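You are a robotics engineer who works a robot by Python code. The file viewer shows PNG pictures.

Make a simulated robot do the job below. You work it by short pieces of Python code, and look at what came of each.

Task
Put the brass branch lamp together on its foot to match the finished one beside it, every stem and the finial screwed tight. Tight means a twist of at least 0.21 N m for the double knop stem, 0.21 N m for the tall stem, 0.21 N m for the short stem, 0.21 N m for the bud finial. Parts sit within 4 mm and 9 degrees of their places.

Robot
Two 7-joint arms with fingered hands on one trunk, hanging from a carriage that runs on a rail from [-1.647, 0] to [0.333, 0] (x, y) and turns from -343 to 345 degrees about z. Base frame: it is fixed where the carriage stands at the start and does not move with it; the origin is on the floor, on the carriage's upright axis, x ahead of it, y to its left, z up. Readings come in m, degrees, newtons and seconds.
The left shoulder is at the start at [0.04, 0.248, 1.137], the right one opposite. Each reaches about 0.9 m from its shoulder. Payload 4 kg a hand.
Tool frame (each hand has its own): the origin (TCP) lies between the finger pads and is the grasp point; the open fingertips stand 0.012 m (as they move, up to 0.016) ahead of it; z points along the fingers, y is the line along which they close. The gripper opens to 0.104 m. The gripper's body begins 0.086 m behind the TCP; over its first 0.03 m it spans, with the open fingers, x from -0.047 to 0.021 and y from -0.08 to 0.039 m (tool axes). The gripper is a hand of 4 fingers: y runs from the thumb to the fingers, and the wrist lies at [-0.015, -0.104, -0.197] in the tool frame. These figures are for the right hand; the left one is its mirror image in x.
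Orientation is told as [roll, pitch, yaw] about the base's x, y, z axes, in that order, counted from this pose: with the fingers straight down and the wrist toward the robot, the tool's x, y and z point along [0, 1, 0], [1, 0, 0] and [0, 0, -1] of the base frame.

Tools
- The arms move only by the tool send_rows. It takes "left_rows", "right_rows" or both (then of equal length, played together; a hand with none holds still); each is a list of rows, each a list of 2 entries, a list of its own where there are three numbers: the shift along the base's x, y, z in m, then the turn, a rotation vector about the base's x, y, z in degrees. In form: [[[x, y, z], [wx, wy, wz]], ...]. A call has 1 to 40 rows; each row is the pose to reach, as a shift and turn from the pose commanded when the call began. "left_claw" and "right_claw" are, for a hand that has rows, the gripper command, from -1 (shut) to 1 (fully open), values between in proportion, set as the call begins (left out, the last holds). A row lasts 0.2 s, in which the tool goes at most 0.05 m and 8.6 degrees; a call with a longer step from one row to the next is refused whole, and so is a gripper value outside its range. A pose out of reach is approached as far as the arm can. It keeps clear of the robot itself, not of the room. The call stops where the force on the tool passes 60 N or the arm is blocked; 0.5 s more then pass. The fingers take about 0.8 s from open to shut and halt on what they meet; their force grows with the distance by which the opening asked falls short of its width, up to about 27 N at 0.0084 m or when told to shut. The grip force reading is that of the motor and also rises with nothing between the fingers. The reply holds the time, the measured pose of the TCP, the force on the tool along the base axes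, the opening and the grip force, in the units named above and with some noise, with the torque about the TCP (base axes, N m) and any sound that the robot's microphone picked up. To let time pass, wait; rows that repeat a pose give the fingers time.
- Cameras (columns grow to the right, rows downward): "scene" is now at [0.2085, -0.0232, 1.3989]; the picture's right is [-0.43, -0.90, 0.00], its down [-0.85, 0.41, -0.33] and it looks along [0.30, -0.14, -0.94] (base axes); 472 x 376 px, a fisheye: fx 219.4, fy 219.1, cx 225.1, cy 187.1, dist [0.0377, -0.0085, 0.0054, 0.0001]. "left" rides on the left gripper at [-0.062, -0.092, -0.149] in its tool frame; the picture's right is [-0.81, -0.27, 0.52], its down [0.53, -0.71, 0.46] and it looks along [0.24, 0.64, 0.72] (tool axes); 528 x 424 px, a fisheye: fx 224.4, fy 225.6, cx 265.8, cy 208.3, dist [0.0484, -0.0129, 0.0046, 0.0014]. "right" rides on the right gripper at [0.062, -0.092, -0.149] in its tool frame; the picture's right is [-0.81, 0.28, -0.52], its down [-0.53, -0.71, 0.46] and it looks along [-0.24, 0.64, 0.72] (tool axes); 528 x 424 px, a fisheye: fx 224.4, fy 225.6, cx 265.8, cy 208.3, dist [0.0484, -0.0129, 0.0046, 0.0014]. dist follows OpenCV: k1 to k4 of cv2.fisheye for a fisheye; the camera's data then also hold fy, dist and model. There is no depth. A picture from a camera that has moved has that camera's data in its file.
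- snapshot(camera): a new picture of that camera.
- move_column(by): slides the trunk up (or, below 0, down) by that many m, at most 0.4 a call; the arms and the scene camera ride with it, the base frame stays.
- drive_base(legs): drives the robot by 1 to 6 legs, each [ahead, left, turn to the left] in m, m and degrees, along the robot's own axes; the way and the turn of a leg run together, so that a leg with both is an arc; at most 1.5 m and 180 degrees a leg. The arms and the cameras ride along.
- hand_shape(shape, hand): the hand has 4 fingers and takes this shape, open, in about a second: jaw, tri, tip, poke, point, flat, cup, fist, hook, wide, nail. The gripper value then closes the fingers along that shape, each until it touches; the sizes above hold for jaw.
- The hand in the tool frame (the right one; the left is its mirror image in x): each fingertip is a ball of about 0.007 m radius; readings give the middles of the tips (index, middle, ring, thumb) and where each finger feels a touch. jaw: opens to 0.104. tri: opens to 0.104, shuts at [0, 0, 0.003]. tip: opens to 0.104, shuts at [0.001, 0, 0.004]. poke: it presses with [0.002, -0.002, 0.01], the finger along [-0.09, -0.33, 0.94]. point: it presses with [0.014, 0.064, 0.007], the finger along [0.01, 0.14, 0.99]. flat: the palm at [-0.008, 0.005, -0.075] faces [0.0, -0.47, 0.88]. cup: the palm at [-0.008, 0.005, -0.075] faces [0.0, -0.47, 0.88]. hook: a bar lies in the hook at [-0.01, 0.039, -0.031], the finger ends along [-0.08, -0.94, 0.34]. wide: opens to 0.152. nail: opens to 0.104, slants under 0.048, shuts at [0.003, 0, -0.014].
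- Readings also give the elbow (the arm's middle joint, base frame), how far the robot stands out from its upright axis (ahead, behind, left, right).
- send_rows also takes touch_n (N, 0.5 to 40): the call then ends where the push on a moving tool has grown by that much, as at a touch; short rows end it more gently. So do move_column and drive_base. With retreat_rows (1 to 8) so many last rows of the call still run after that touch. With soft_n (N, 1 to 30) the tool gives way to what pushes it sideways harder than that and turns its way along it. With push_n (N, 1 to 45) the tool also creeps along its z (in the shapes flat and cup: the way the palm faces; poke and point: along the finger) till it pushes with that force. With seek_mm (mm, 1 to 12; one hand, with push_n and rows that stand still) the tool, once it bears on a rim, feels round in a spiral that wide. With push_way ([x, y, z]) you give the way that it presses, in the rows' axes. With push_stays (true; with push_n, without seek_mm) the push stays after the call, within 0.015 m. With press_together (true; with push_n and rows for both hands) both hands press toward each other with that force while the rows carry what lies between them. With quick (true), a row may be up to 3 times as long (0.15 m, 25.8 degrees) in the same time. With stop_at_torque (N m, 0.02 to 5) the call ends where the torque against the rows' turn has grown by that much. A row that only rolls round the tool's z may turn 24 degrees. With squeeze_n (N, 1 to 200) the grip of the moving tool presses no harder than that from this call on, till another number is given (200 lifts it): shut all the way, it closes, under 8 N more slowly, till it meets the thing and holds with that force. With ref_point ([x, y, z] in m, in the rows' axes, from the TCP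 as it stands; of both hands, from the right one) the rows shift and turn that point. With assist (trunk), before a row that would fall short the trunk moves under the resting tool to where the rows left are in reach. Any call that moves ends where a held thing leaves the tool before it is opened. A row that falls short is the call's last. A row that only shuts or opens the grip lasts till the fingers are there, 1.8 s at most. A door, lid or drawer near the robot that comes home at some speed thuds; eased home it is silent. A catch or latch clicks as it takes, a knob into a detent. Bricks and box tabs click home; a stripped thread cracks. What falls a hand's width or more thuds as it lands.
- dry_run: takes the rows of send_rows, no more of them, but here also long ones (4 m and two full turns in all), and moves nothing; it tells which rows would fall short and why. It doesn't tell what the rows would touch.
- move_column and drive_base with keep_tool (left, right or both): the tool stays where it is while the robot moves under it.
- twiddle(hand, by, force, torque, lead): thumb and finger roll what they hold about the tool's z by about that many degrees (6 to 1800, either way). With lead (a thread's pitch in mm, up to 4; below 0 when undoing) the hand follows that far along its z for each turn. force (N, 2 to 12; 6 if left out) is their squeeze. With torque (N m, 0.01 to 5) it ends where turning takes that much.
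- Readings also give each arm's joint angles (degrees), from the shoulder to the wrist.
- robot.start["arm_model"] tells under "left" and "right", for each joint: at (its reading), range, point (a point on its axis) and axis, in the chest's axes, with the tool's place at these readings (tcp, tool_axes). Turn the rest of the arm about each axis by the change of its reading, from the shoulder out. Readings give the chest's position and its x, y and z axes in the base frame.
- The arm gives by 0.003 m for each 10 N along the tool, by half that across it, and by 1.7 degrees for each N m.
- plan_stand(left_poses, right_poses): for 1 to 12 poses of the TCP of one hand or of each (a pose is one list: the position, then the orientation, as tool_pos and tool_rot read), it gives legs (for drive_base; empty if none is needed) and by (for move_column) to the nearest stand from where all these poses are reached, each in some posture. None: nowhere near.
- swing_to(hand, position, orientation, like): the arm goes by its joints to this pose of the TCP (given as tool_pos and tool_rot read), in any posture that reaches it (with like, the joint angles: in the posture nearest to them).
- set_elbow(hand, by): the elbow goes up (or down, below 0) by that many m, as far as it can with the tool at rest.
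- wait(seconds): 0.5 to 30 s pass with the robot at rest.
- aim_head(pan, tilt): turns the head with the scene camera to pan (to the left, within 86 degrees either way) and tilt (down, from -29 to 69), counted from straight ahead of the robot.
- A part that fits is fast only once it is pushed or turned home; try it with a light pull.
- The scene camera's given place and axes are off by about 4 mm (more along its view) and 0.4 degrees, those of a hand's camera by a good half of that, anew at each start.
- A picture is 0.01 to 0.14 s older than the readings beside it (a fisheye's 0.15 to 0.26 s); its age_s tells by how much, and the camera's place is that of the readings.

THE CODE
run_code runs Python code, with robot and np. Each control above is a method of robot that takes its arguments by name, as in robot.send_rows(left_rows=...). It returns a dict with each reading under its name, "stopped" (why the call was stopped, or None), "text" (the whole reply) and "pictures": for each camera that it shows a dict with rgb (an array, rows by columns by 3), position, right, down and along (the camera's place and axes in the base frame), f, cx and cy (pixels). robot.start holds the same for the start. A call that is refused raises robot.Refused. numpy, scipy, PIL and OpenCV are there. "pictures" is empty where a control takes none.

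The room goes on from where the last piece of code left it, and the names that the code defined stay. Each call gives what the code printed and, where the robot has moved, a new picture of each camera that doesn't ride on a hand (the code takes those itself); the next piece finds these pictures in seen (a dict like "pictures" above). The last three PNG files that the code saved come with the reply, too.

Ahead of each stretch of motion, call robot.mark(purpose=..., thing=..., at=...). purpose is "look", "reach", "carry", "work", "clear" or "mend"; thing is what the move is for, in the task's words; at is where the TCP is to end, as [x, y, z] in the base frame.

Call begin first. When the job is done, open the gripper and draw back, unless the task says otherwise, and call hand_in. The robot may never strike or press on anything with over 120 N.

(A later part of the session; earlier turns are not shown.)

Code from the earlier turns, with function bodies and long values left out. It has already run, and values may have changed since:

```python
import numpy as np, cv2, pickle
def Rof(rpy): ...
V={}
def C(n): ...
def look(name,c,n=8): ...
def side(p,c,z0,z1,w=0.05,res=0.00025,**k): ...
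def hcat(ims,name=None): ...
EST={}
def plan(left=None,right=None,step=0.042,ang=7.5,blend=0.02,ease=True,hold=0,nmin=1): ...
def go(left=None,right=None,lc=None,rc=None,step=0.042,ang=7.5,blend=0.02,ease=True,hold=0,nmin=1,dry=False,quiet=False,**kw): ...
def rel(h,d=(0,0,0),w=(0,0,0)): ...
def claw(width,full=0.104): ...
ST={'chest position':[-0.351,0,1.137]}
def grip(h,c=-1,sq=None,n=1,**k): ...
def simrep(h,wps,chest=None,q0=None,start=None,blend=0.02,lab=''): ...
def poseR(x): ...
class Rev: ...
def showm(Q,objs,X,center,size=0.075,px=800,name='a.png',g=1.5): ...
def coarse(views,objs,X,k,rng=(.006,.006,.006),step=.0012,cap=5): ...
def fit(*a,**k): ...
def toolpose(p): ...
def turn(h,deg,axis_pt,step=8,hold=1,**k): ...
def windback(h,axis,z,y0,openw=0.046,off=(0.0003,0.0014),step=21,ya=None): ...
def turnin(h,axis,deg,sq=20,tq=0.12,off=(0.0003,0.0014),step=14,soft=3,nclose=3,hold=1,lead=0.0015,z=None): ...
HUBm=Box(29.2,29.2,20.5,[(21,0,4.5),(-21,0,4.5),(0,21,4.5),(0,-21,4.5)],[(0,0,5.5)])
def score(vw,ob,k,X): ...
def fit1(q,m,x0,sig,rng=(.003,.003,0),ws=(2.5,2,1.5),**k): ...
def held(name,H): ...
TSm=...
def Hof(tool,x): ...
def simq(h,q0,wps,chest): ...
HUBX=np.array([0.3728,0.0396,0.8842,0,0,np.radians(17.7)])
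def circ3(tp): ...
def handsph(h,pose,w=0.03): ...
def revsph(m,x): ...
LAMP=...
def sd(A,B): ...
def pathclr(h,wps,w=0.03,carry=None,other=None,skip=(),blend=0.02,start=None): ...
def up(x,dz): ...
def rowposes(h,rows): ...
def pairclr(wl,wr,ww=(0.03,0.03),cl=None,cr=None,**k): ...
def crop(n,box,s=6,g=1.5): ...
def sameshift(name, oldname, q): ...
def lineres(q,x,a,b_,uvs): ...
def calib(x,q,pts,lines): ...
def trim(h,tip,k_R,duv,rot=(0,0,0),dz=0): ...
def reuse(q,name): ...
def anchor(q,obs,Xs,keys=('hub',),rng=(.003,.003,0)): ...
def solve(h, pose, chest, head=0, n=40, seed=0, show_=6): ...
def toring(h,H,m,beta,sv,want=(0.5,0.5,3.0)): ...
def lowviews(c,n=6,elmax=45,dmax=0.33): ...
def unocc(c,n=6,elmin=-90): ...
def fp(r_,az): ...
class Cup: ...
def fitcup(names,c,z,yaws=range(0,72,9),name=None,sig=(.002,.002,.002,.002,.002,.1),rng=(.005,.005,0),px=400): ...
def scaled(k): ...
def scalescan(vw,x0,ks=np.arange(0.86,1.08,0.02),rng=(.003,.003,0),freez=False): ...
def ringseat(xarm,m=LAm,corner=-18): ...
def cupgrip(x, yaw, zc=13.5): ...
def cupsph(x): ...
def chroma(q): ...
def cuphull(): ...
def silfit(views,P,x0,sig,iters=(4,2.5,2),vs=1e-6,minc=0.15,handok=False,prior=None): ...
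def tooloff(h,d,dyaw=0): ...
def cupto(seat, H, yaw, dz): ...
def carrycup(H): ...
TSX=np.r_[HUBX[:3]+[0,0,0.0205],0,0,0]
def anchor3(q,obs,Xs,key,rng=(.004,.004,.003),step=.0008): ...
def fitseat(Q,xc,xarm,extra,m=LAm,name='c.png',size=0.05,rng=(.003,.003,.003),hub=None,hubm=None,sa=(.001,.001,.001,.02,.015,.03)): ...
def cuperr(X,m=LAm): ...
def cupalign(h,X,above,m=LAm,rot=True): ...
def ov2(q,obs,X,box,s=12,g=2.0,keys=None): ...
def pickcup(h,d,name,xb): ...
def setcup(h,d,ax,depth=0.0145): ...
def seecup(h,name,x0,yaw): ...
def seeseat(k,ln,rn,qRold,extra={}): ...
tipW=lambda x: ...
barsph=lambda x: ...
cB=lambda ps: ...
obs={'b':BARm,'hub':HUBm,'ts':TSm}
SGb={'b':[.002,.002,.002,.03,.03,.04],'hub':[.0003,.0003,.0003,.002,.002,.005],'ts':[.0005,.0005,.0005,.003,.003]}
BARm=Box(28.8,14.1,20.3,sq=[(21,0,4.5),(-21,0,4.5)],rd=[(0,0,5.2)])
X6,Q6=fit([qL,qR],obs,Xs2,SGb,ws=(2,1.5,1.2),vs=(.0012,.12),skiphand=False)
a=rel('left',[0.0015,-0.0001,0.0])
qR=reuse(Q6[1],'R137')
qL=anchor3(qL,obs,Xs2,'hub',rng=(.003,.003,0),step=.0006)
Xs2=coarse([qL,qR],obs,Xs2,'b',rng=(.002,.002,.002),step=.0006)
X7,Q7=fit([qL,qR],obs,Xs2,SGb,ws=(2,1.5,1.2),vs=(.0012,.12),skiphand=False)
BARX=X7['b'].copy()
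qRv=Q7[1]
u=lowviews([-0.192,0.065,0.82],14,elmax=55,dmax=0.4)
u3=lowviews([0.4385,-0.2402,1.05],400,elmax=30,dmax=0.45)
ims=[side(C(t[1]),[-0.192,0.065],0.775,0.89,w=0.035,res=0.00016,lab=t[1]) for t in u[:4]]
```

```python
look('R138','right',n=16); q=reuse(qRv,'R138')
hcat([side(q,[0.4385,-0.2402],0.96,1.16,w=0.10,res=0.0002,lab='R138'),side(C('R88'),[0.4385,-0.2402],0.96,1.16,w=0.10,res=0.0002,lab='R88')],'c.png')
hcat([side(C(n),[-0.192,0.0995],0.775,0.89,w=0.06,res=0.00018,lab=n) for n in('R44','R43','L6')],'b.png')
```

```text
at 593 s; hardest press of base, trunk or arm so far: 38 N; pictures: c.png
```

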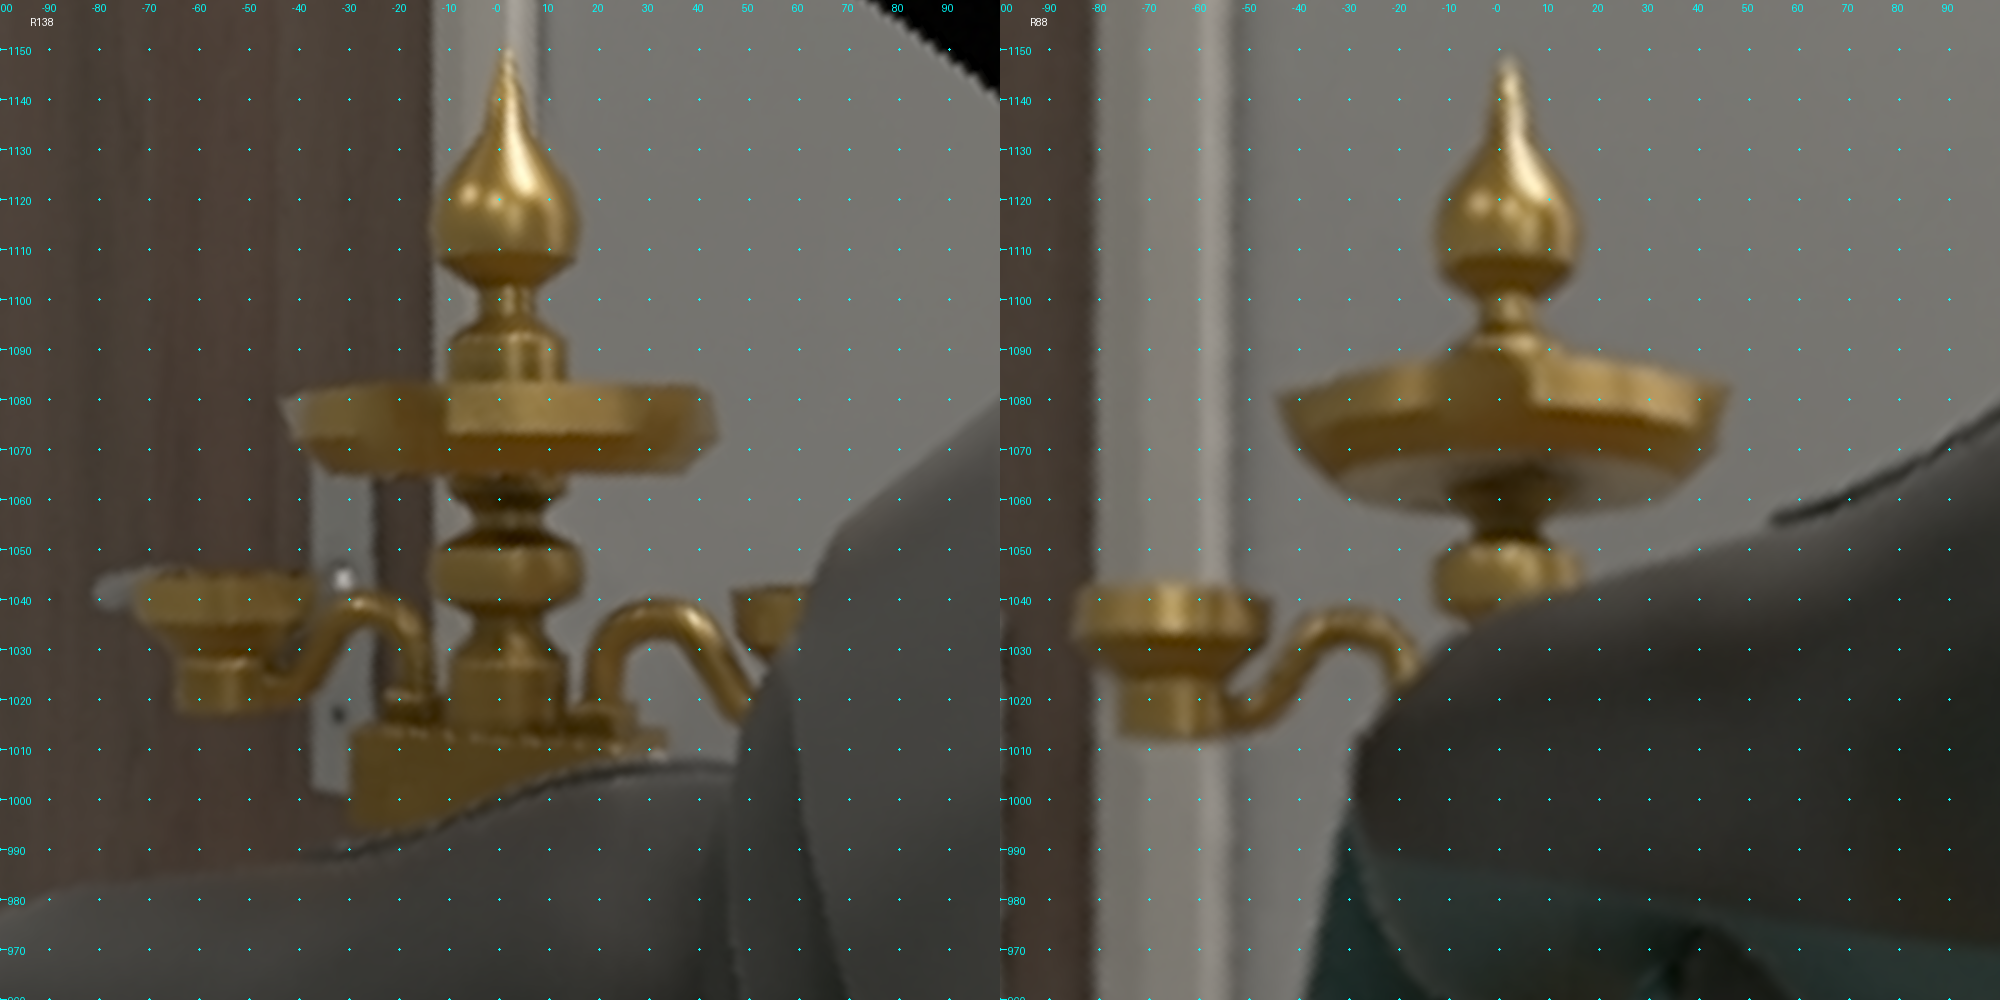

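```python
SSm=Rev([(0,11.8),(13.3,11.8),(21,7),(22,7),(24.5,11.5),(28.5,14.8),(33,14.8),(37,11.5),(40.5,7),(43,7),(46.5,12.4),(50,12.4),(50,3),(75,3)],creases=[(0,11.8),(13.3,11.8),(50,12.4),(75,3)])
LAMP['bar']=barsph(BARX)
FINm=Rev([(0,11.8),(12,11.8),(17,6),(22,6),(27,13.5),(33,15),(40,13.5),(50,6.5),(60,3.5),(70,1)],creases=[(0,11.8),(12,11.8)])
finS=revsph(FINm,np.array([-0.192,0.134,0.783]))
p0,R0=EST['left']; gS=(np.array([-0.192,0.065,0.8178]),Rof([0,0,-45])); preS=(gS[0]+[0,0,0.06],gS[1])
wl=[(p0+[0,0,0.04],R0),(np.array([0.30,0.10,1.06]),Rof([0,0,5])),(np.array([0.1,0.13,1.0]),Rof([0,0,-20])),(preS[0]+[0.03,0,0.02],preS[1]),preS]
RH=handsph('right',EST['right'],0.023)
pathclr('left',wl,0.066,other=RH,skip=('bar',)); print('finial',sd(handsph('left',gS,0.05),finS))
q1=simrep('left',wl+[gS]); go(left=wl+[gS],dry=True)
tS=(np.array([0.3728,0.0396,1.065]),Rof([0,0,66]))
wb=[(gS[0]+[0,0,0.06],gS[1]),(np.array([0.05,0.13,0.98]),Rof([0,0,-15])),(np.array([0.30,0.10,1.09]),Rof([0,0,35])),tS]
q2=simrep('left',wb,q0=q1)
ch=np.array(ST['chest position'])
o=simq('left',q2,[(np.array([0.3728,0.0396,1.05]),Rof([0,0,y])) for y in range(66,-115,-30)],ch); print(np.round(o[0]),o[1],o[2],np.round(o[3].min(0),2),np.round(o[3].max(0),2))
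for y in(66,20,-24,-70,-114): print(y,round(sd(handsph('left',(np.array([0.3728,0.0396,1.047]),Rof([0,0,y])),0.046),RH),3))
```

```text
left hand-lamp/fin/zmin[/load-lamp/zmin][/other] [0.024 0.174 0.867 0.081] at [0.   0.   1.   0.12]
finial 0.026793844666649094
 left clr wall/table/lamp [0.417 0.057 0.194] end elbow [-0.254  0.441  1.214] q [-20.  42. -79. 104. -55. -39.  71.] margin j4 10
19 rows: every row is in reach
left fingertips at the last pose, as now bent (base frame): [[-0.174, 0.036, 0.814], [-0.161, 0.049, 0.814], [-0.175, 0.087, 0.884], [-0.217, 0.09, 0.815]]
 left clr wall/table/lamp [0.343 0.057 0.165] end elbow [0.044 0.172 1.227] q [  38.  -10.  -39.   65.  -21. -108.   97.] margin j6 6
[ 56.   9. -54.  46.  83. -84. -89.] 6.672566351002331 58.958346647314485 [0.02 0.17 1.2 ] [0.11 0.35 1.3 ]
66 0.078
20 0.094
-24 0.102
-70 0.08
-114 0.075
at 596 s; hardest press of base, trunk or arm so far: 38 N; pictures: scene
```

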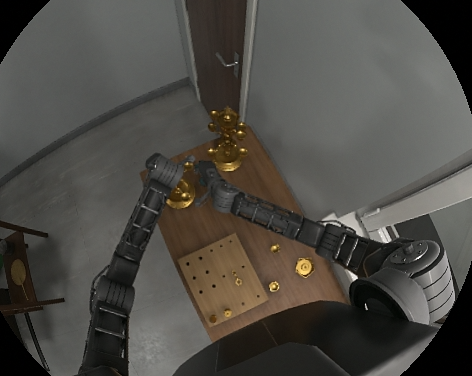

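```python
robot.mark(purpose='clear',thing='bar hub',at=[float(v) for v in wl[0][0]])
grip('left',claw(0.068),n=2)
robot.mark(purpose='reach',thing='short stem',at=[float(v) for v in gS[0]])
go(left=wl,hold=2)
look('L139','left'); look('R139','right')
xs=fit1(C('L139'),SSm,[-0.192,0.065,0.783],[.003,.003,.0005,.001,.001],rng=(.005,.005,0))
print(np.round(Hof(toolpose(V['L139']),xs)[0]*1e3,1))
qR=reuse(qRv,'R139'); obs={'b':BARm,'hub':HUBm,'ts':TSm}
X8,Q8=fit([qR],obs,{'b':BARX,'hub':X7['hub'],'ts':X7['ts']},{'b':[.0007,.0007,.0003,.005,.005,.04],'hub':SGb['hub'],'ts':SGb['ts']},ws=(2,1.5,1.2),vs=(.0005,.05),skiphand=True)
hcat([showm([C('L139')],{'a':SSm},{'a':xs},xs[:3]+[0,0,.035],size=0.06,px=700,name=None),showm(Q8,obs,X8,np.array([0.3728,0.0396,0.99]),size=0.06,px=700,name=None)],'c.png')
```

```text
t 597.7 stopped: None chest [-0.208, -0.0, 1.4621]
  left [0.3728, 0.0417, 1.0093] [0.0, -0.4, 17.7] F [-0.5, 0.3, 0.3] T [0.04, -0.02, 0.01] w 0.0685 g 0.1 tri q [32.7, 10.0, -52.7, 81.6, -3.1, -80.4, 68.4] elb [0.025, 0.2796, 1.2003]
  > left_mean force: [-0.61, -0.14, -0.62]
  > left joints allow a turn about the tool's z of: [140.0, -80.0]
  tips [[-0.009, 0.0407, 0.0043], [0.0091, 0.0411, 0.004], [0.0254, -0.0071, -0.0562], [-0.0003, -0.0432, 0.003]]
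t 602.1 stopped: None chest [-0.2081, -0.0002, 1.4638]
  left [-0.1908, 0.0638, 0.877] [0.2, -0.1, -44.9] F [0.1, 0.4, 0.3] T [-0.02, 0.0, 0.01] w 0.0685 g 0.0 tri q [-22.0, 46.6, -79.9, 115.8, -52.4, -45.6, 65.4] elb [-0.2522, 0.4618, 1.2333]
  > left_mean force: [-0.12, 0.02, 0.37]
  > left joints allow a turn about the tool's z of: [270.0, -150.0]
  a [-0.1915  0.0653  0.783 ] tilt [ 0. -0.  0.] sd [0.3 0.1 0.5] [0.1 0.1 0. ]
  pts [(0, 'a', 127, 0.33)]
[-1.6 -0.5 94.1]
  b [0.3739 0.0387 0.9918] tilt [ 0.2 -0.2 18.8] sd [0.6 0.4 0.2] [0.3 0.3 0.7]
  hub [0.3726 0.0399 0.8842] tilt [-0.  -0.2 18.5] sd [0.3 0.2 0.3] [0.1 0.1 0.2]
  ts [0.3731 0.039  0.9048] tilt [ 0.4  0.1 -0. ] sd [0.4 0.3 0.4] [0.1 0.2 0. ]
  pts [(0, 'b', 52, 0.3), (0, 'hub', 180, 0.31), (0, 'ts', 89, 0.35)]
at 602 s; hardest press of base, trunk or arm so far: 38 N; pictures: scene, c.png
```

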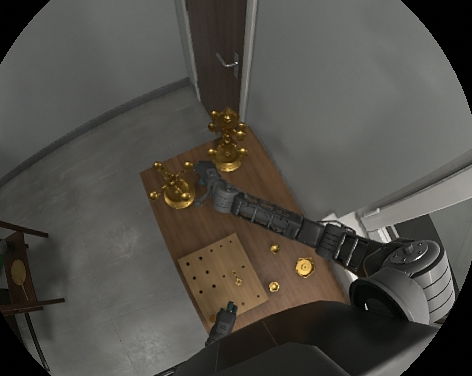

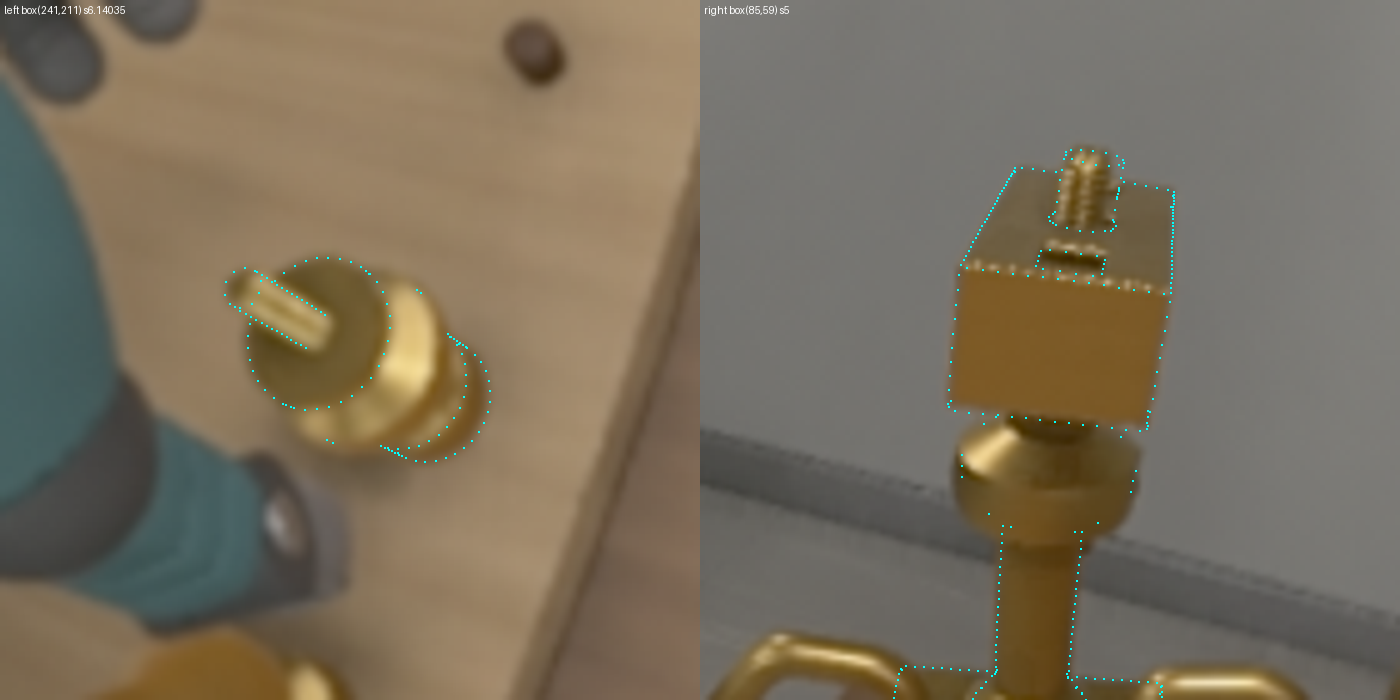

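```python
r=go(left=[tooloff('left',(-1.7,-0.7,20)),tooloff('left',(-1.7,-0.7,59.5))],step=0.02,blend=0.005,lc=claw(0.046))
r=grip('left',-1,sq=16,n=3); print(circ3(r['left_fingertips']))
look('L140','left')
xs2=fit1(C('L140'),SSm,xs,[.003,.003,.0003,.01,.01],rng=(.003,.003,0))
HS=Hof(toolpose(V['L140']),xs2); print(np.round(HS[0]*1e3,1))
showm([C('L140')],{'a':SSm},{'a':xs2},xs2[:3]+[0,0,.035],size=0.06,px=700,name='c.png')
```

```text
t 603.5 stopped: None chest [-0.2081, -0.0002, 1.4638]
  left [-0.1922, 0.0637, 0.8194] [0.3, -0.2, -44.9] F [-1.0, 0.6, 0.3] T [0.0, -0.02, 0.0] w 0.0454 g 0.1 tri q [-21.3, 41.1, -78.2, 103.1, -57.0, -39.6, 72.0] elb [-0.2538, 0.4406, 1.2135]
  > left joints allow a turn about the tool's z of: [90.0, -140.0]
t 605.7 stopped: None chest [-0.2081, -0.0003, 1.4638]
  left [-0.1923, 0.0638, 0.8189] [0.2, -0.2, -44.9] F [0.9, -0.7, 0.0] T [-0.02, -0.03, -0.02] w 0.0238 g 13.5 tri q [-21.2, 41.0, -78.2, 103.0, -57.0, -39.6, 72.0] elb [-0.2538, 0.4406, 1.2135]
  > left_mean force: [0.14, -0.49, 0.06]
  > left_touch: [[-0.0083, 0.0122, 0.0044], [0.0067, 0.013, 0.0043], -, [0.0004, -0.016, 0.0028]]
  > left joints allow a turn about the tool's z of: [90.0, -140.0]
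  tips [[-0.0089, 0.0169, 0.004], [0.0089, 0.0177, 0.0038], [0.0251, -0.0057, -0.0635], [-0.0007, -0.0205, 0.0031]]
(array([ 0.8, -0.6]), np.float64(20.0))
  a [-0.1923  0.0655  0.783 ] tilt [-0.2  0.1  0. ] sd [0.3 0.3 0.3] [0.3 0.4 0. ]
  pts [(0, 'a', 67, 0.27)]
[-0.1 -0.4 34.1]
at 606 s; hardest press of base, trunk or arm so far: 38 N; pictures: scene, c.png
```

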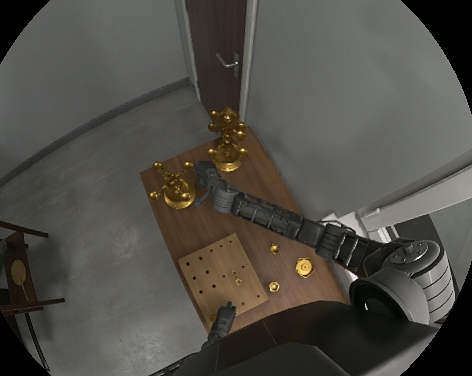

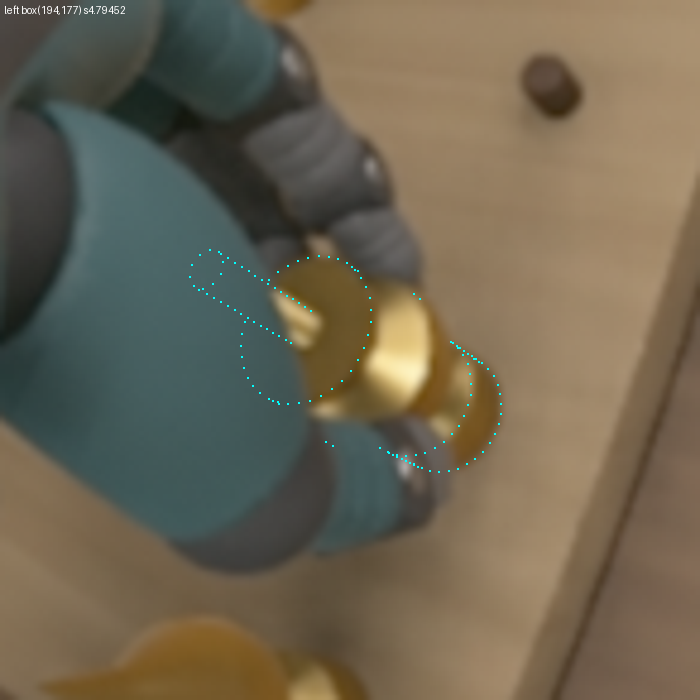

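```python
HS=(np.array([0.0003,0.0,0.0350]),HS[1])
AX=np.array([0.3728,0.0396])
p0,R0=EST['left']; Rt=Rof([0,0,56])
tS=(np.array([0.3722,0.0408,1.0235+0.008+0.035])-Rt@[0.0003,0,0],Rt)
wb=[(p0+[0,0,0.06],R0),(np.array([0.05,0.13,0.98]),Rof([0,0,-15])),(np.array([0.30,0.10,1.095]),Rof([0,0,35])),(tS[0]+[-0.004,0.004,0.018],Rt),tS]
cS=lambda ps: revsph(SSm,ps[0]+ps[1]@HS[0])
pathclr('left',wb,0.024,carry=cS,other=RH)
rows,tg=plan(wb); r=robot.dry_run(**rows); print(r['text'][:80]); assert 'every row' in r['text']
robot.mark(purpose='carry',thing='short stem onto the threaded pin',at=[0.3722,0.0408,1.055])
r=go(left=wb,hold=2); print(circ3(r['left_fingertips']))
look('L141','left'); look('R141','right')
qR=reuse(Q8[0],'R141'); xh=held('L141',HS)
obs={'s':SSm,'b':BARm,'hub':HUBm,'ts':TSm}; Xs={'s':xh,'b':X8['b'],'hub':X8['hub'],'ts':X8['ts']}
showm([C('L141'),qR],obs,Xs,np.array([0.3728,0.0396,1.03]),size=0.06,px=850,name='c.png')
```

```text
left hand-lamp/fin/zmin[/load-lamp/zmin][/other] [ 0.034  0.161  0.808 -0.006  0.772  0.087] at [0.99 0.99 0.   0.99 0.   0.72]
every row is in reach
left fingertips at the last pose, as now bent (base frame)
t 610.4 stopped: None chest [-0.208, -0.0005, 1.464]
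  left [0.3739, 0.0413, 1.0645] [-0.1, -0.1, 55.8] F [-0.2, -0.4, -2.4] T [0.0, 0.0, -0.01] w 0.0222 g 16.0 tri q [38.5, -2.7, -47.1, 72.2, -11.9, -106.3, 93.3] elb [0.0522, 0.2091, 1.2204]
  > left_mean force: [-0.18, 0.06, -2.05]
  > left_touch: [[-0.0068, 0.0115, 0.0038], [0.0067, 0.015, 0.0044], -, [0.0001, -0.0153, 0.0036]]
  > left joints allow a turn about the tool's z of: [190.0, -60.0]
(array([ 0.3, -0.5]), np.float64(19.7))
at 610 s; hardest press of base, trunk or arm so far: 38 N; pictures: scene, c.png
```

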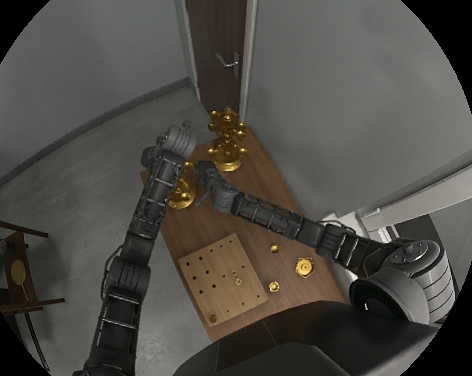

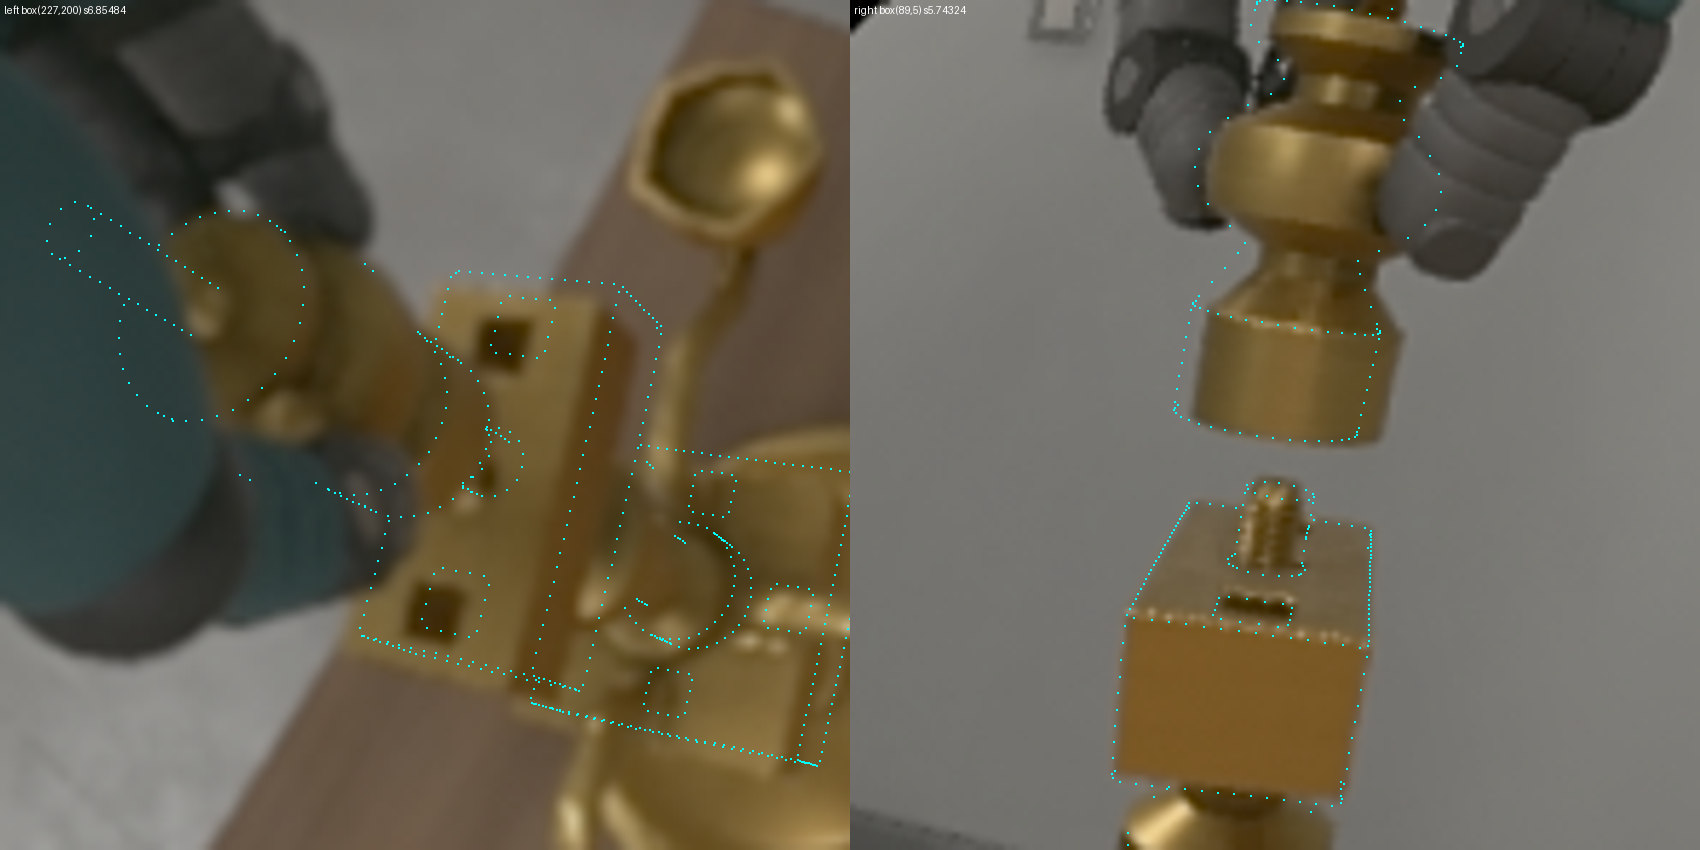

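```python
qL=anchor3(C('L141'),obs,Xs,'b',rng=(.006,.006,0.0),step=.0006); sh=qL['position']-C('L141')['position']; print(sh)
Xs2=dict(Xs); Xs2['s']=xh+np.r_[sh,0,0,0]
Xs2=coarse([qL,qR],obs,Xs2,'s',rng=(.003,.003,.002),step=.0006); print(Xs2['s'])
SGs={'s':[.002,.002,.002,.03,.03],'b':[.0005,.0005,.0003,.005,.005,.02],'hub':SGb['hub'],'ts':SGb['ts']}
X,Q=fit([qL,qR],obs,Xs2,SGs,ws=(2.5,2,1.5,1.2),vs=(.0012,.12),skiphand=False)
showm(Q,obs,X,np.array([0.3728,0.0396,1.03]),size=0.06,px=850,name='c.png')
pin=X['ts'][:3]+poseR(X['ts'])@[0,0,0.1185]; print('pin',pin,'off',np.round((X['s'][:3]-pin)*1e3,1))
```

```text
[ 0.0042 -0.0018  0.    ]
[ 0.3757  0.0401  1.0311 -0.0029 -0.0085  1.7573]
  s [0.3762 0.0398 1.0303] tilt [ -1.3  -1.2 100.7] sd [0.4 0.3 0.3] [0.3 0.3 0. ]
  b [0.3743 0.039  0.9919] tilt [ 0.3 -0.2 19. ] sd [0.3 0.3 0.2] [0.2 0.2 0.3]
  hub [0.3723 0.0397 0.8842] tilt [ 0.  -0.3 18.5] sd [0.2 0.2 0.2] [0.1 0.1 0.2]
  ts [0.3736 0.0392 0.9044] tilt [ 0.4  0.2 -0. ] sd [0.3 0.3 0.3] [0.1 0.1 0. ]
  pts [(0, 's', 61, 0.21), (0, 'b', 163, 0.27), (0, 'hub', 194, 0.32), (0, 'ts', 71, 0.5), (1, 's', 76, 0.21), (1, 'b', 85, 0.26), (1, 'hub', 199, 0.24), (1, 'ts', 132, 0.39)]
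pin [0.374  0.0383 1.0229] off [2.3 1.5 7.4]
at 610 s; hardest press of base, trunk or arm so far: 38 N; pictures: c.png
```

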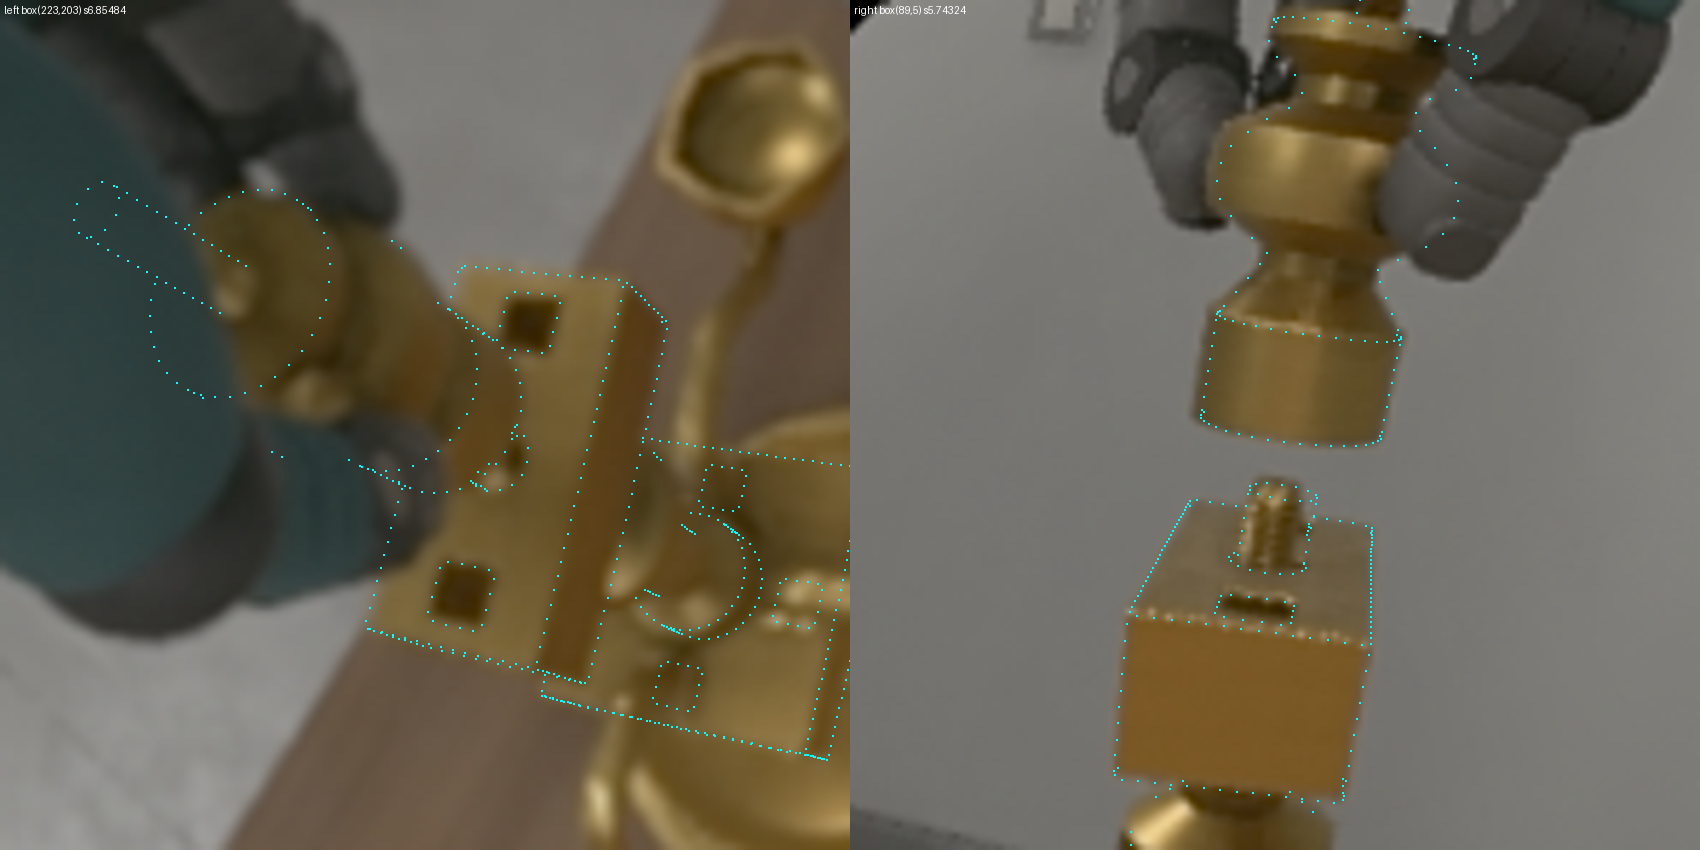

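```python
print(EST['left'][0])
a=rel('left',[-0.0022,-0.0012,-0.003])
go(left=[a],quiet=True)
r=go(left=[(a[0]+[0,0,-0.014],a[1])],step=0.002,ease=False,touch_n=4)
look('R142','right'); crop('R142',(89,5,237,153),5).save('c.png')
```

```text
[0.373  0.0409 1.0658]
t 613.1 stopped: stopped in row 8 (left hand): the force on the tool changed by as much as was asked; the commanded pose now lies on the row's line, as far along as the tool got chest [-0.2079, -0.0004, 1.4639]
  left [0.371, 0.0392, 1.0527] [-0.1, -0.1, 55.8] F [0.5, -0.4, -1.9] T [0.01, -0.02, -0.01] w 0.0223 g 15.8 tri q [40.4, -0.7, -52.0, 70.9, -6.5, -105.3, 97.5] elb [0.0618, 0.2193, 1.2243]
  > left_touch: [[-0.0073, 0.0127, 0.0042], [0.0067, 0.0138, 0.0044], -, [0.0, -0.015, 0.0031]]
  > left joints allow a turn about the tool's z of: [190.0, -50.0]
  > stopped in row 8 (left hand): the force on the tool changed by as much as was asked; the commanded pose now lies on the row's line, as far along as the tool got
at 613 s; hardest press of base, trunk or arm so far: 38 N; pictures: scene, c.png
```

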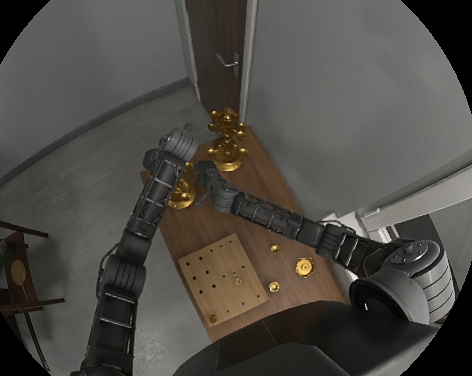

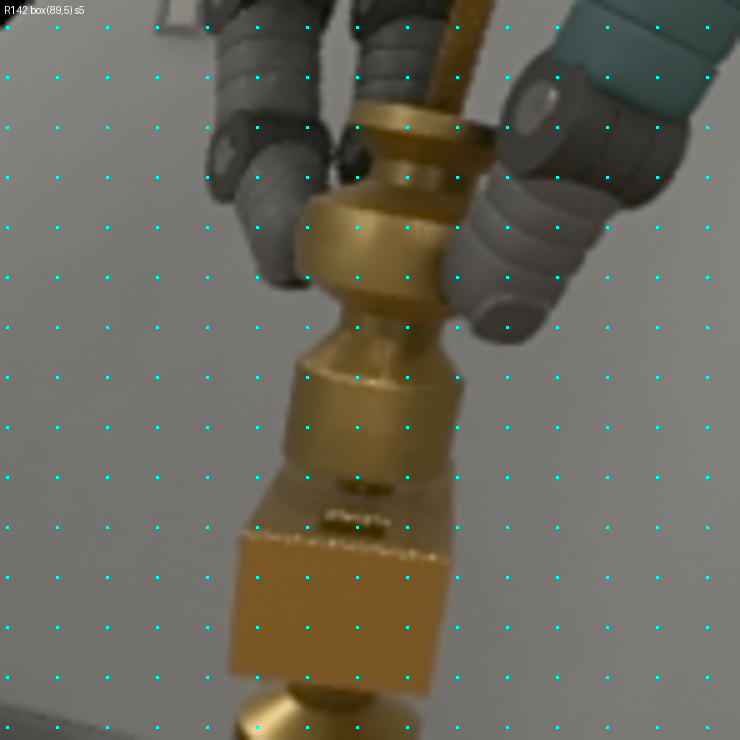

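```python
print(circ3(ST['left_fingertips']))
axS=np.array([0.3708,0.0396])
robot.mark(purpose='work',thing='screw the short stem in',at=[0.3708,0.0396,1.046])
r=turn('left',-180,axS,step=10,push_n=6,stop_at_torque=.13); c,rad=circ3(r['left_fingertips']); print(c,rad, EST['left'][0]+EST['left'][1]@np.r_[c/1e3,0])
look('R143','right'); crop('R143',(89,5,237,153),5).save('c.png')
```

```text
(array([ 0.3, -0.5]), np.float64(19.7))
t 617.6 stopped: None chest [-0.208, -0.0005, 1.4639]
  left [0.3712, 0.0394, 1.0508] [0.2, -0.2, -124.1] F [-3.4, -0.4, 3.9] T [-0.02, 0.03, 0.05] w 0.0222 g 16.2 tri q [60.6, 7.4, -61.5, 40.0, 90.6, -86.9, -99.8] elb [0.125, 0.2618, 1.3156]
  > left_touch: [[-0.0082, 0.0126, 0.0035], [0.0058, 0.014, 0.0038], -, [-0.0013, -0.0153, 0.0017]]
  > left joints allow a turn about the tool's z of: [10.0, -230.0]
[0.2 0. ] 19.3 [0.3714 0.0393 1.0508]
at 618 s; hardest press of base, trunk or arm so far: 38 N; pictures: scene, c.png
```

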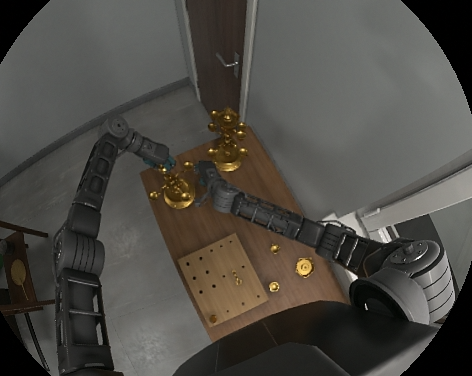

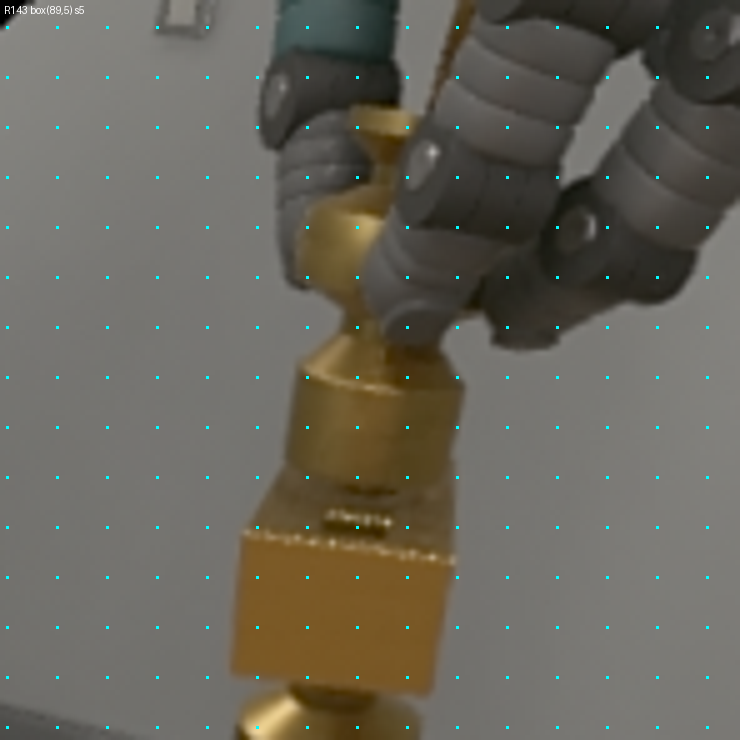

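```python
zS=1.0518; off=(0.0003,0.0002); axS=np.array([0.3707,0.0396])
for i in range(3):
    r=windback('left',axS,zS,56,off=off,ya=-124)
    if r['stopped']: break
    r=turnin('left',axS,-180,sq=20,tq=.13,off=off,step=13,soft=None,z=zS)
    if r['stopped']: break
    zS-=0.00075
look('R144','right'); crop('R144',(89,5,237,153),5).save('c.png')
```

```text
t 626.7 stopped: None chest [-0.2073, -0.0005, 1.4625]
  left [0.3701, 0.0399, 1.0495] [0.1, 0.0, -124.0] F [1.6, -0.8, 0.2] T [0.04, 0.01, 0.06] w 0.0208 g 19.9 tri q [60.5, 7.5, -61.6, 40.3, 90.4, -86.9, -99.3] elb [0.1232, 0.2617, 1.3153]
  > left_touch: [[-0.0072, 0.0128, 0.0037], [0.0084, 0.0121, 0.0021], -, [0.0, -0.0152, 0.0027]]
  > left joints allow a turn about the tool's z of: [10.0, -230.0]
t 635.3 stopped: None chest [-0.2079, -0.0005, 1.462]
  left [0.3693, 0.0399, 1.0511] [-0.2, -0.2, -123.9] F [-1.1, -1.5, -0.4] T [0.03, 0.04, 0.0] w 0.0197 g 20.0 tri q [61.0, 7.0, -62.0, 39.3, 90.8, -87.0, -99.5] elb [0.1248, 0.258, 1.3179]
  > left_touch: [[-0.008, 0.0115, 0.0049], [0.0064, 0.0129, 0.0032], -, [0.0002, -0.015, 0.0027]]
  > left joints allow a turn about the tool's z of: [10.0, -230.0]
t 644.4 stopped: None chest [-0.2081, -0.0002, 1.4621]
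  left [0.3704, 0.0405, 1.0483] [0.2, -0.1, -124.1] F [-4.4, 1.4, 2.6] T [-0.03, 0.01, 0.02] w 0.0207 g 20.0 tri q [60.8, 7.2, -62.2, 39.6, 91.0, -86.6, -99.9] elb [0.1253, 0.257, 1.3142]
  > left_touch: [[-0.0083, 0.0121, 0.0049], [0.0061, 0.0121, 0.0044], -, [-0.001, -0.0152, 0.0024]]
  > left joints allow a turn about the tool's z of: [10.0, -230.0]
at 644 s; hardest press of base, trunk or arm so far: 38 N; pictures: scene, c.png
```

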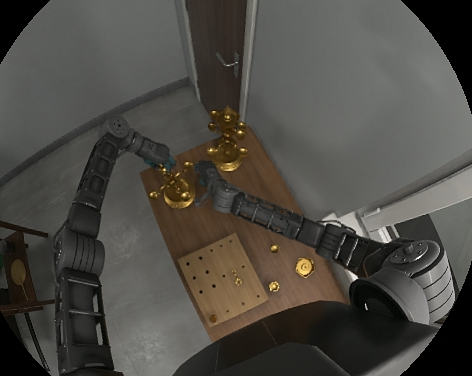

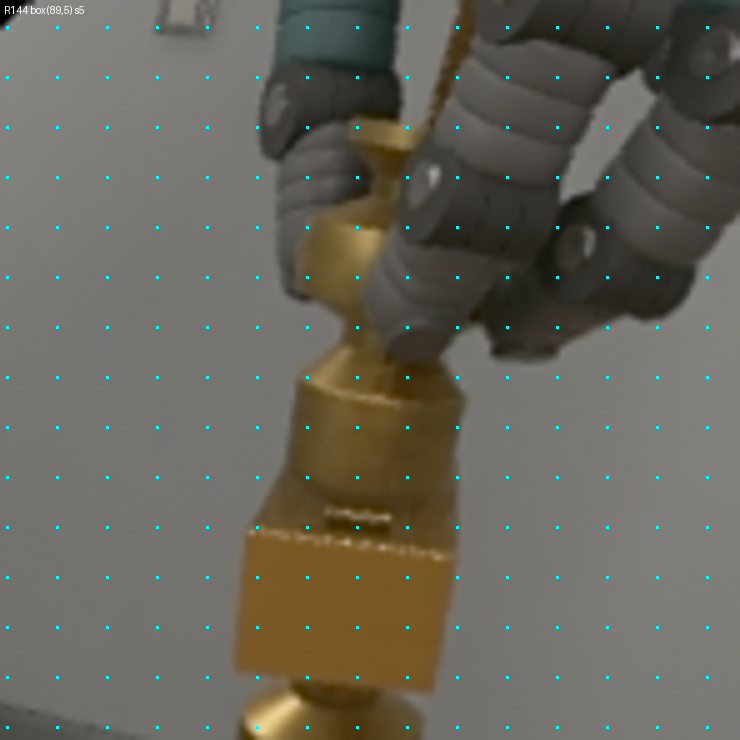

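```python
for i in range(4):
    r=windback('left',axS,zS,56,off=off,ya=-124)
    if r['stopped']: break
    r=turnin('left',axS,-180,sq=20,tq=.13,off=off,step=13,soft=None,z=zS)
    if r['stopped']: break
    zS-=0.00075
look('R145','right'); crop('R145',(89,5,237,153),5).save('c.png')
```

```text
t 653.8 stopped: None chest [-0.2073, -0.0008, 1.4637]
  left [0.3701, 0.0391, 1.0481] [0.3, 0.2, -123.7] F [-3.5, 3.5, 2.4] T [-0.04, 0.03, -0.01] w 0.0196 g 19.7 tri q [60.4, 7.1, -61.1, 39.9, 89.7, -86.6, -99.5] elb [0.1261, 0.2617, 1.3146]
  > left_touch: [[-0.0083, 0.0128, 0.004], [0.006, 0.0137, 0.0035], -, [-0.0023, -0.0147, 0.0031]]
  > left joints allow a turn about the tool's z of: [10.0, -230.0]
t 663.1 stopped: None chest [-0.2074, -0.0011, 1.4632]
  left [0.3701, 0.0399, 1.0482] [-0.2, 0.0, -124.1] F [-6.4, 1.0, 1.2] T [-0.05, 0.05, 0.05] w 0.02 g 20.3 tri q [60.7, 6.9, -61.7, 39.2, 90.3, -87.0, -99.9] elb [0.124, 0.255, 1.3157]
  > left_touch: [[-0.0071, 0.0128, 0.0045], [0.0075, 0.0144, 0.0043], -, [-0.001, -0.0148, 0.0027]]
  > left joints allow a turn about the tool's z of: [10.0, -230.0]
t 672.4 stopped: None chest [-0.2074, -0.0011, 1.4636]
  left [0.3704, 0.0392, 1.0492] [-0.2, -0.1, -124.2] F [-4.4, 0.8, 0.1] T [-0.01, 0.07, 0.03] w 0.0191 g 19.8 tri q [60.9, 6.3, -61.6, 37.9, 90.3, -87.1, -100.6] elb [0.1251, 0.2535, 1.3184]
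  > left_touch: [[-0.0085, 0.0132, 0.0041], [0.0076, 0.0138, 0.0041], -, [-0.0016, -0.0153, 0.0032]]
  > left joints allow a turn about the tool's z of: [10.0, -230.0]
t 679.8 stopped: stopped in row 9 (left hand): the torque grew by the amount asked; the commanded pose is now the measured one chest [-0.2069, -0.0011, 1.4633]
  left [0.3714, 0.0391, 1.0454] [0.1, 0.2, -3.1] F [0.5, -1.5, 0.1] T [0.0, -0.04, 0.07] w 0.0189 g 20.1 tri q [37.5, 18.9, -56.3, 90.2, 12.3, -73.6, 52.2] elb [0.042, 0.3284, 1.2251]
  > left_touch: [[-0.0058, 0.0118, 0.0039], [0.0077, 0.0132, 0.0039], -, [-0.0015, -0.0145, 0.0028]]
  > left joints allow a turn about the tool's z of: [130.0, -110.0]
  > stopped in row 9 (left hand): the torque grew by the amount asked; the commanded pose is now the measured one
at 680 s; hardest press of base, trunk or arm so far: 38 N; pictures: scene, c.png
```

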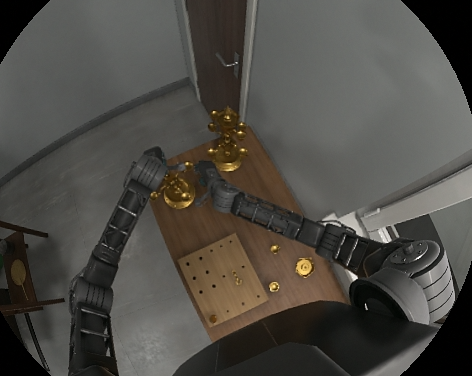

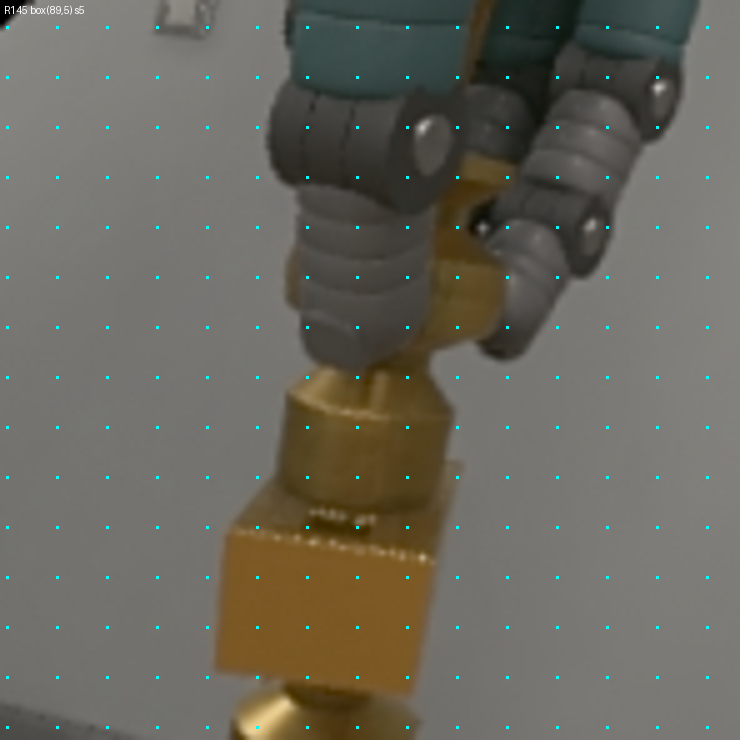

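```python
def seebar(ln,rn,xb0,lft=True):
    ob={'s':SSm,'b':BARm,'hub':HUBm,'ts':TSm}; Xs={'s':np.array([0.3735,0.039,1.0123,0,0,0]),'b':xb0,'hub':HUBX,'ts':TSX}
    qR=anchor3(reuse(qRv,rn),ob,Xs,'hub',rng=(.002,.003,.002),step=.0006); vw=[qR]
    if lft:
        qL=anchor3(C(ln),ob,Xs,'hub',rng=(.006,.006,0.0),step=.0006); vw=[qL,qR]
    bs=[]
    for dy in range(-10,7,1):
        Xt=dict(Xs); Xt['b']=xb0+[0,0,0,0,0,np.radians(dy)]; Xt=coarse(vw,ob,Xt,'b',rng=(.001,.001,0),step=.001); bs.append((score(vw,ob,'b',Xt),dy,Xt['b']))
    bs.sort(key=lambda t:-t[0]); print([(round(b[0]),b[1]) for b in bs[:4]]); Xs['b']=bs[0][2]
    X,Q=fit(vw,ob,Xs,{'s':[.001,.001,.001,.005,.005],'b':[.001,.001,.0005,.005,.005,.04],'hub':[.0003,.0003,.0003,.002,.002,.01],'ts':[.0005,.0005,.0005,.003,.003]},ws=(2,1.5,1.2),vs=(.0012,.12),skiphand=False)
    showm(Q,ob,X,np.array([0.3728,0.0396,0.985]),size=0.085,px=850,name='c.png'); print('bar yaw minus hub yaw',round(np.degrees(X['b'][5]-X['hub'][5]),1)); return X,Q
look('L145','left')
X9,Q9=seebar('L145','R145',X['b'])
```

```text
[(847, -2), (829, -3), (813, -1), (810, 0)]
  s [0.3729 0.039  1.0125] tilt [0.1 0.1 0. ] sd [0.4 0.3 0.3] [0.2 0.3 0. ]
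  b [0.3742 0.0389 0.9917] tilt [ 0.3 -0.3 16. ] sd [0.4 0.3 0.3] [0.2 0.2 0.2]
  hub [0.3728 0.0397 0.8842] tilt [-0.  -0.  17.9] sd [0.3 0.2 0.3] [0.1 0.1 0.2]
  ts [0.373  0.0391 0.905 ] tilt [0.1 0.  0. ] sd [0.3 0.3 0.3] [0.2 0.2 0. ]
  pts [(0, 's', 48, 0.41), (0, 'b', 111, 0.35), (0, 'hub', 204, 0.25), (0, 'ts', 57, 0.4), (1, 's', 70, 0.32), (1, 'b', 125, 0.23), (1, 'hub', 199, 0.32), (1, 'ts', 109, 0.28)]
bar yaw minus hub yaw -1.9
at 680 s; hardest press of base, trunk or arm so far: 38 N; pictures: c.png
```

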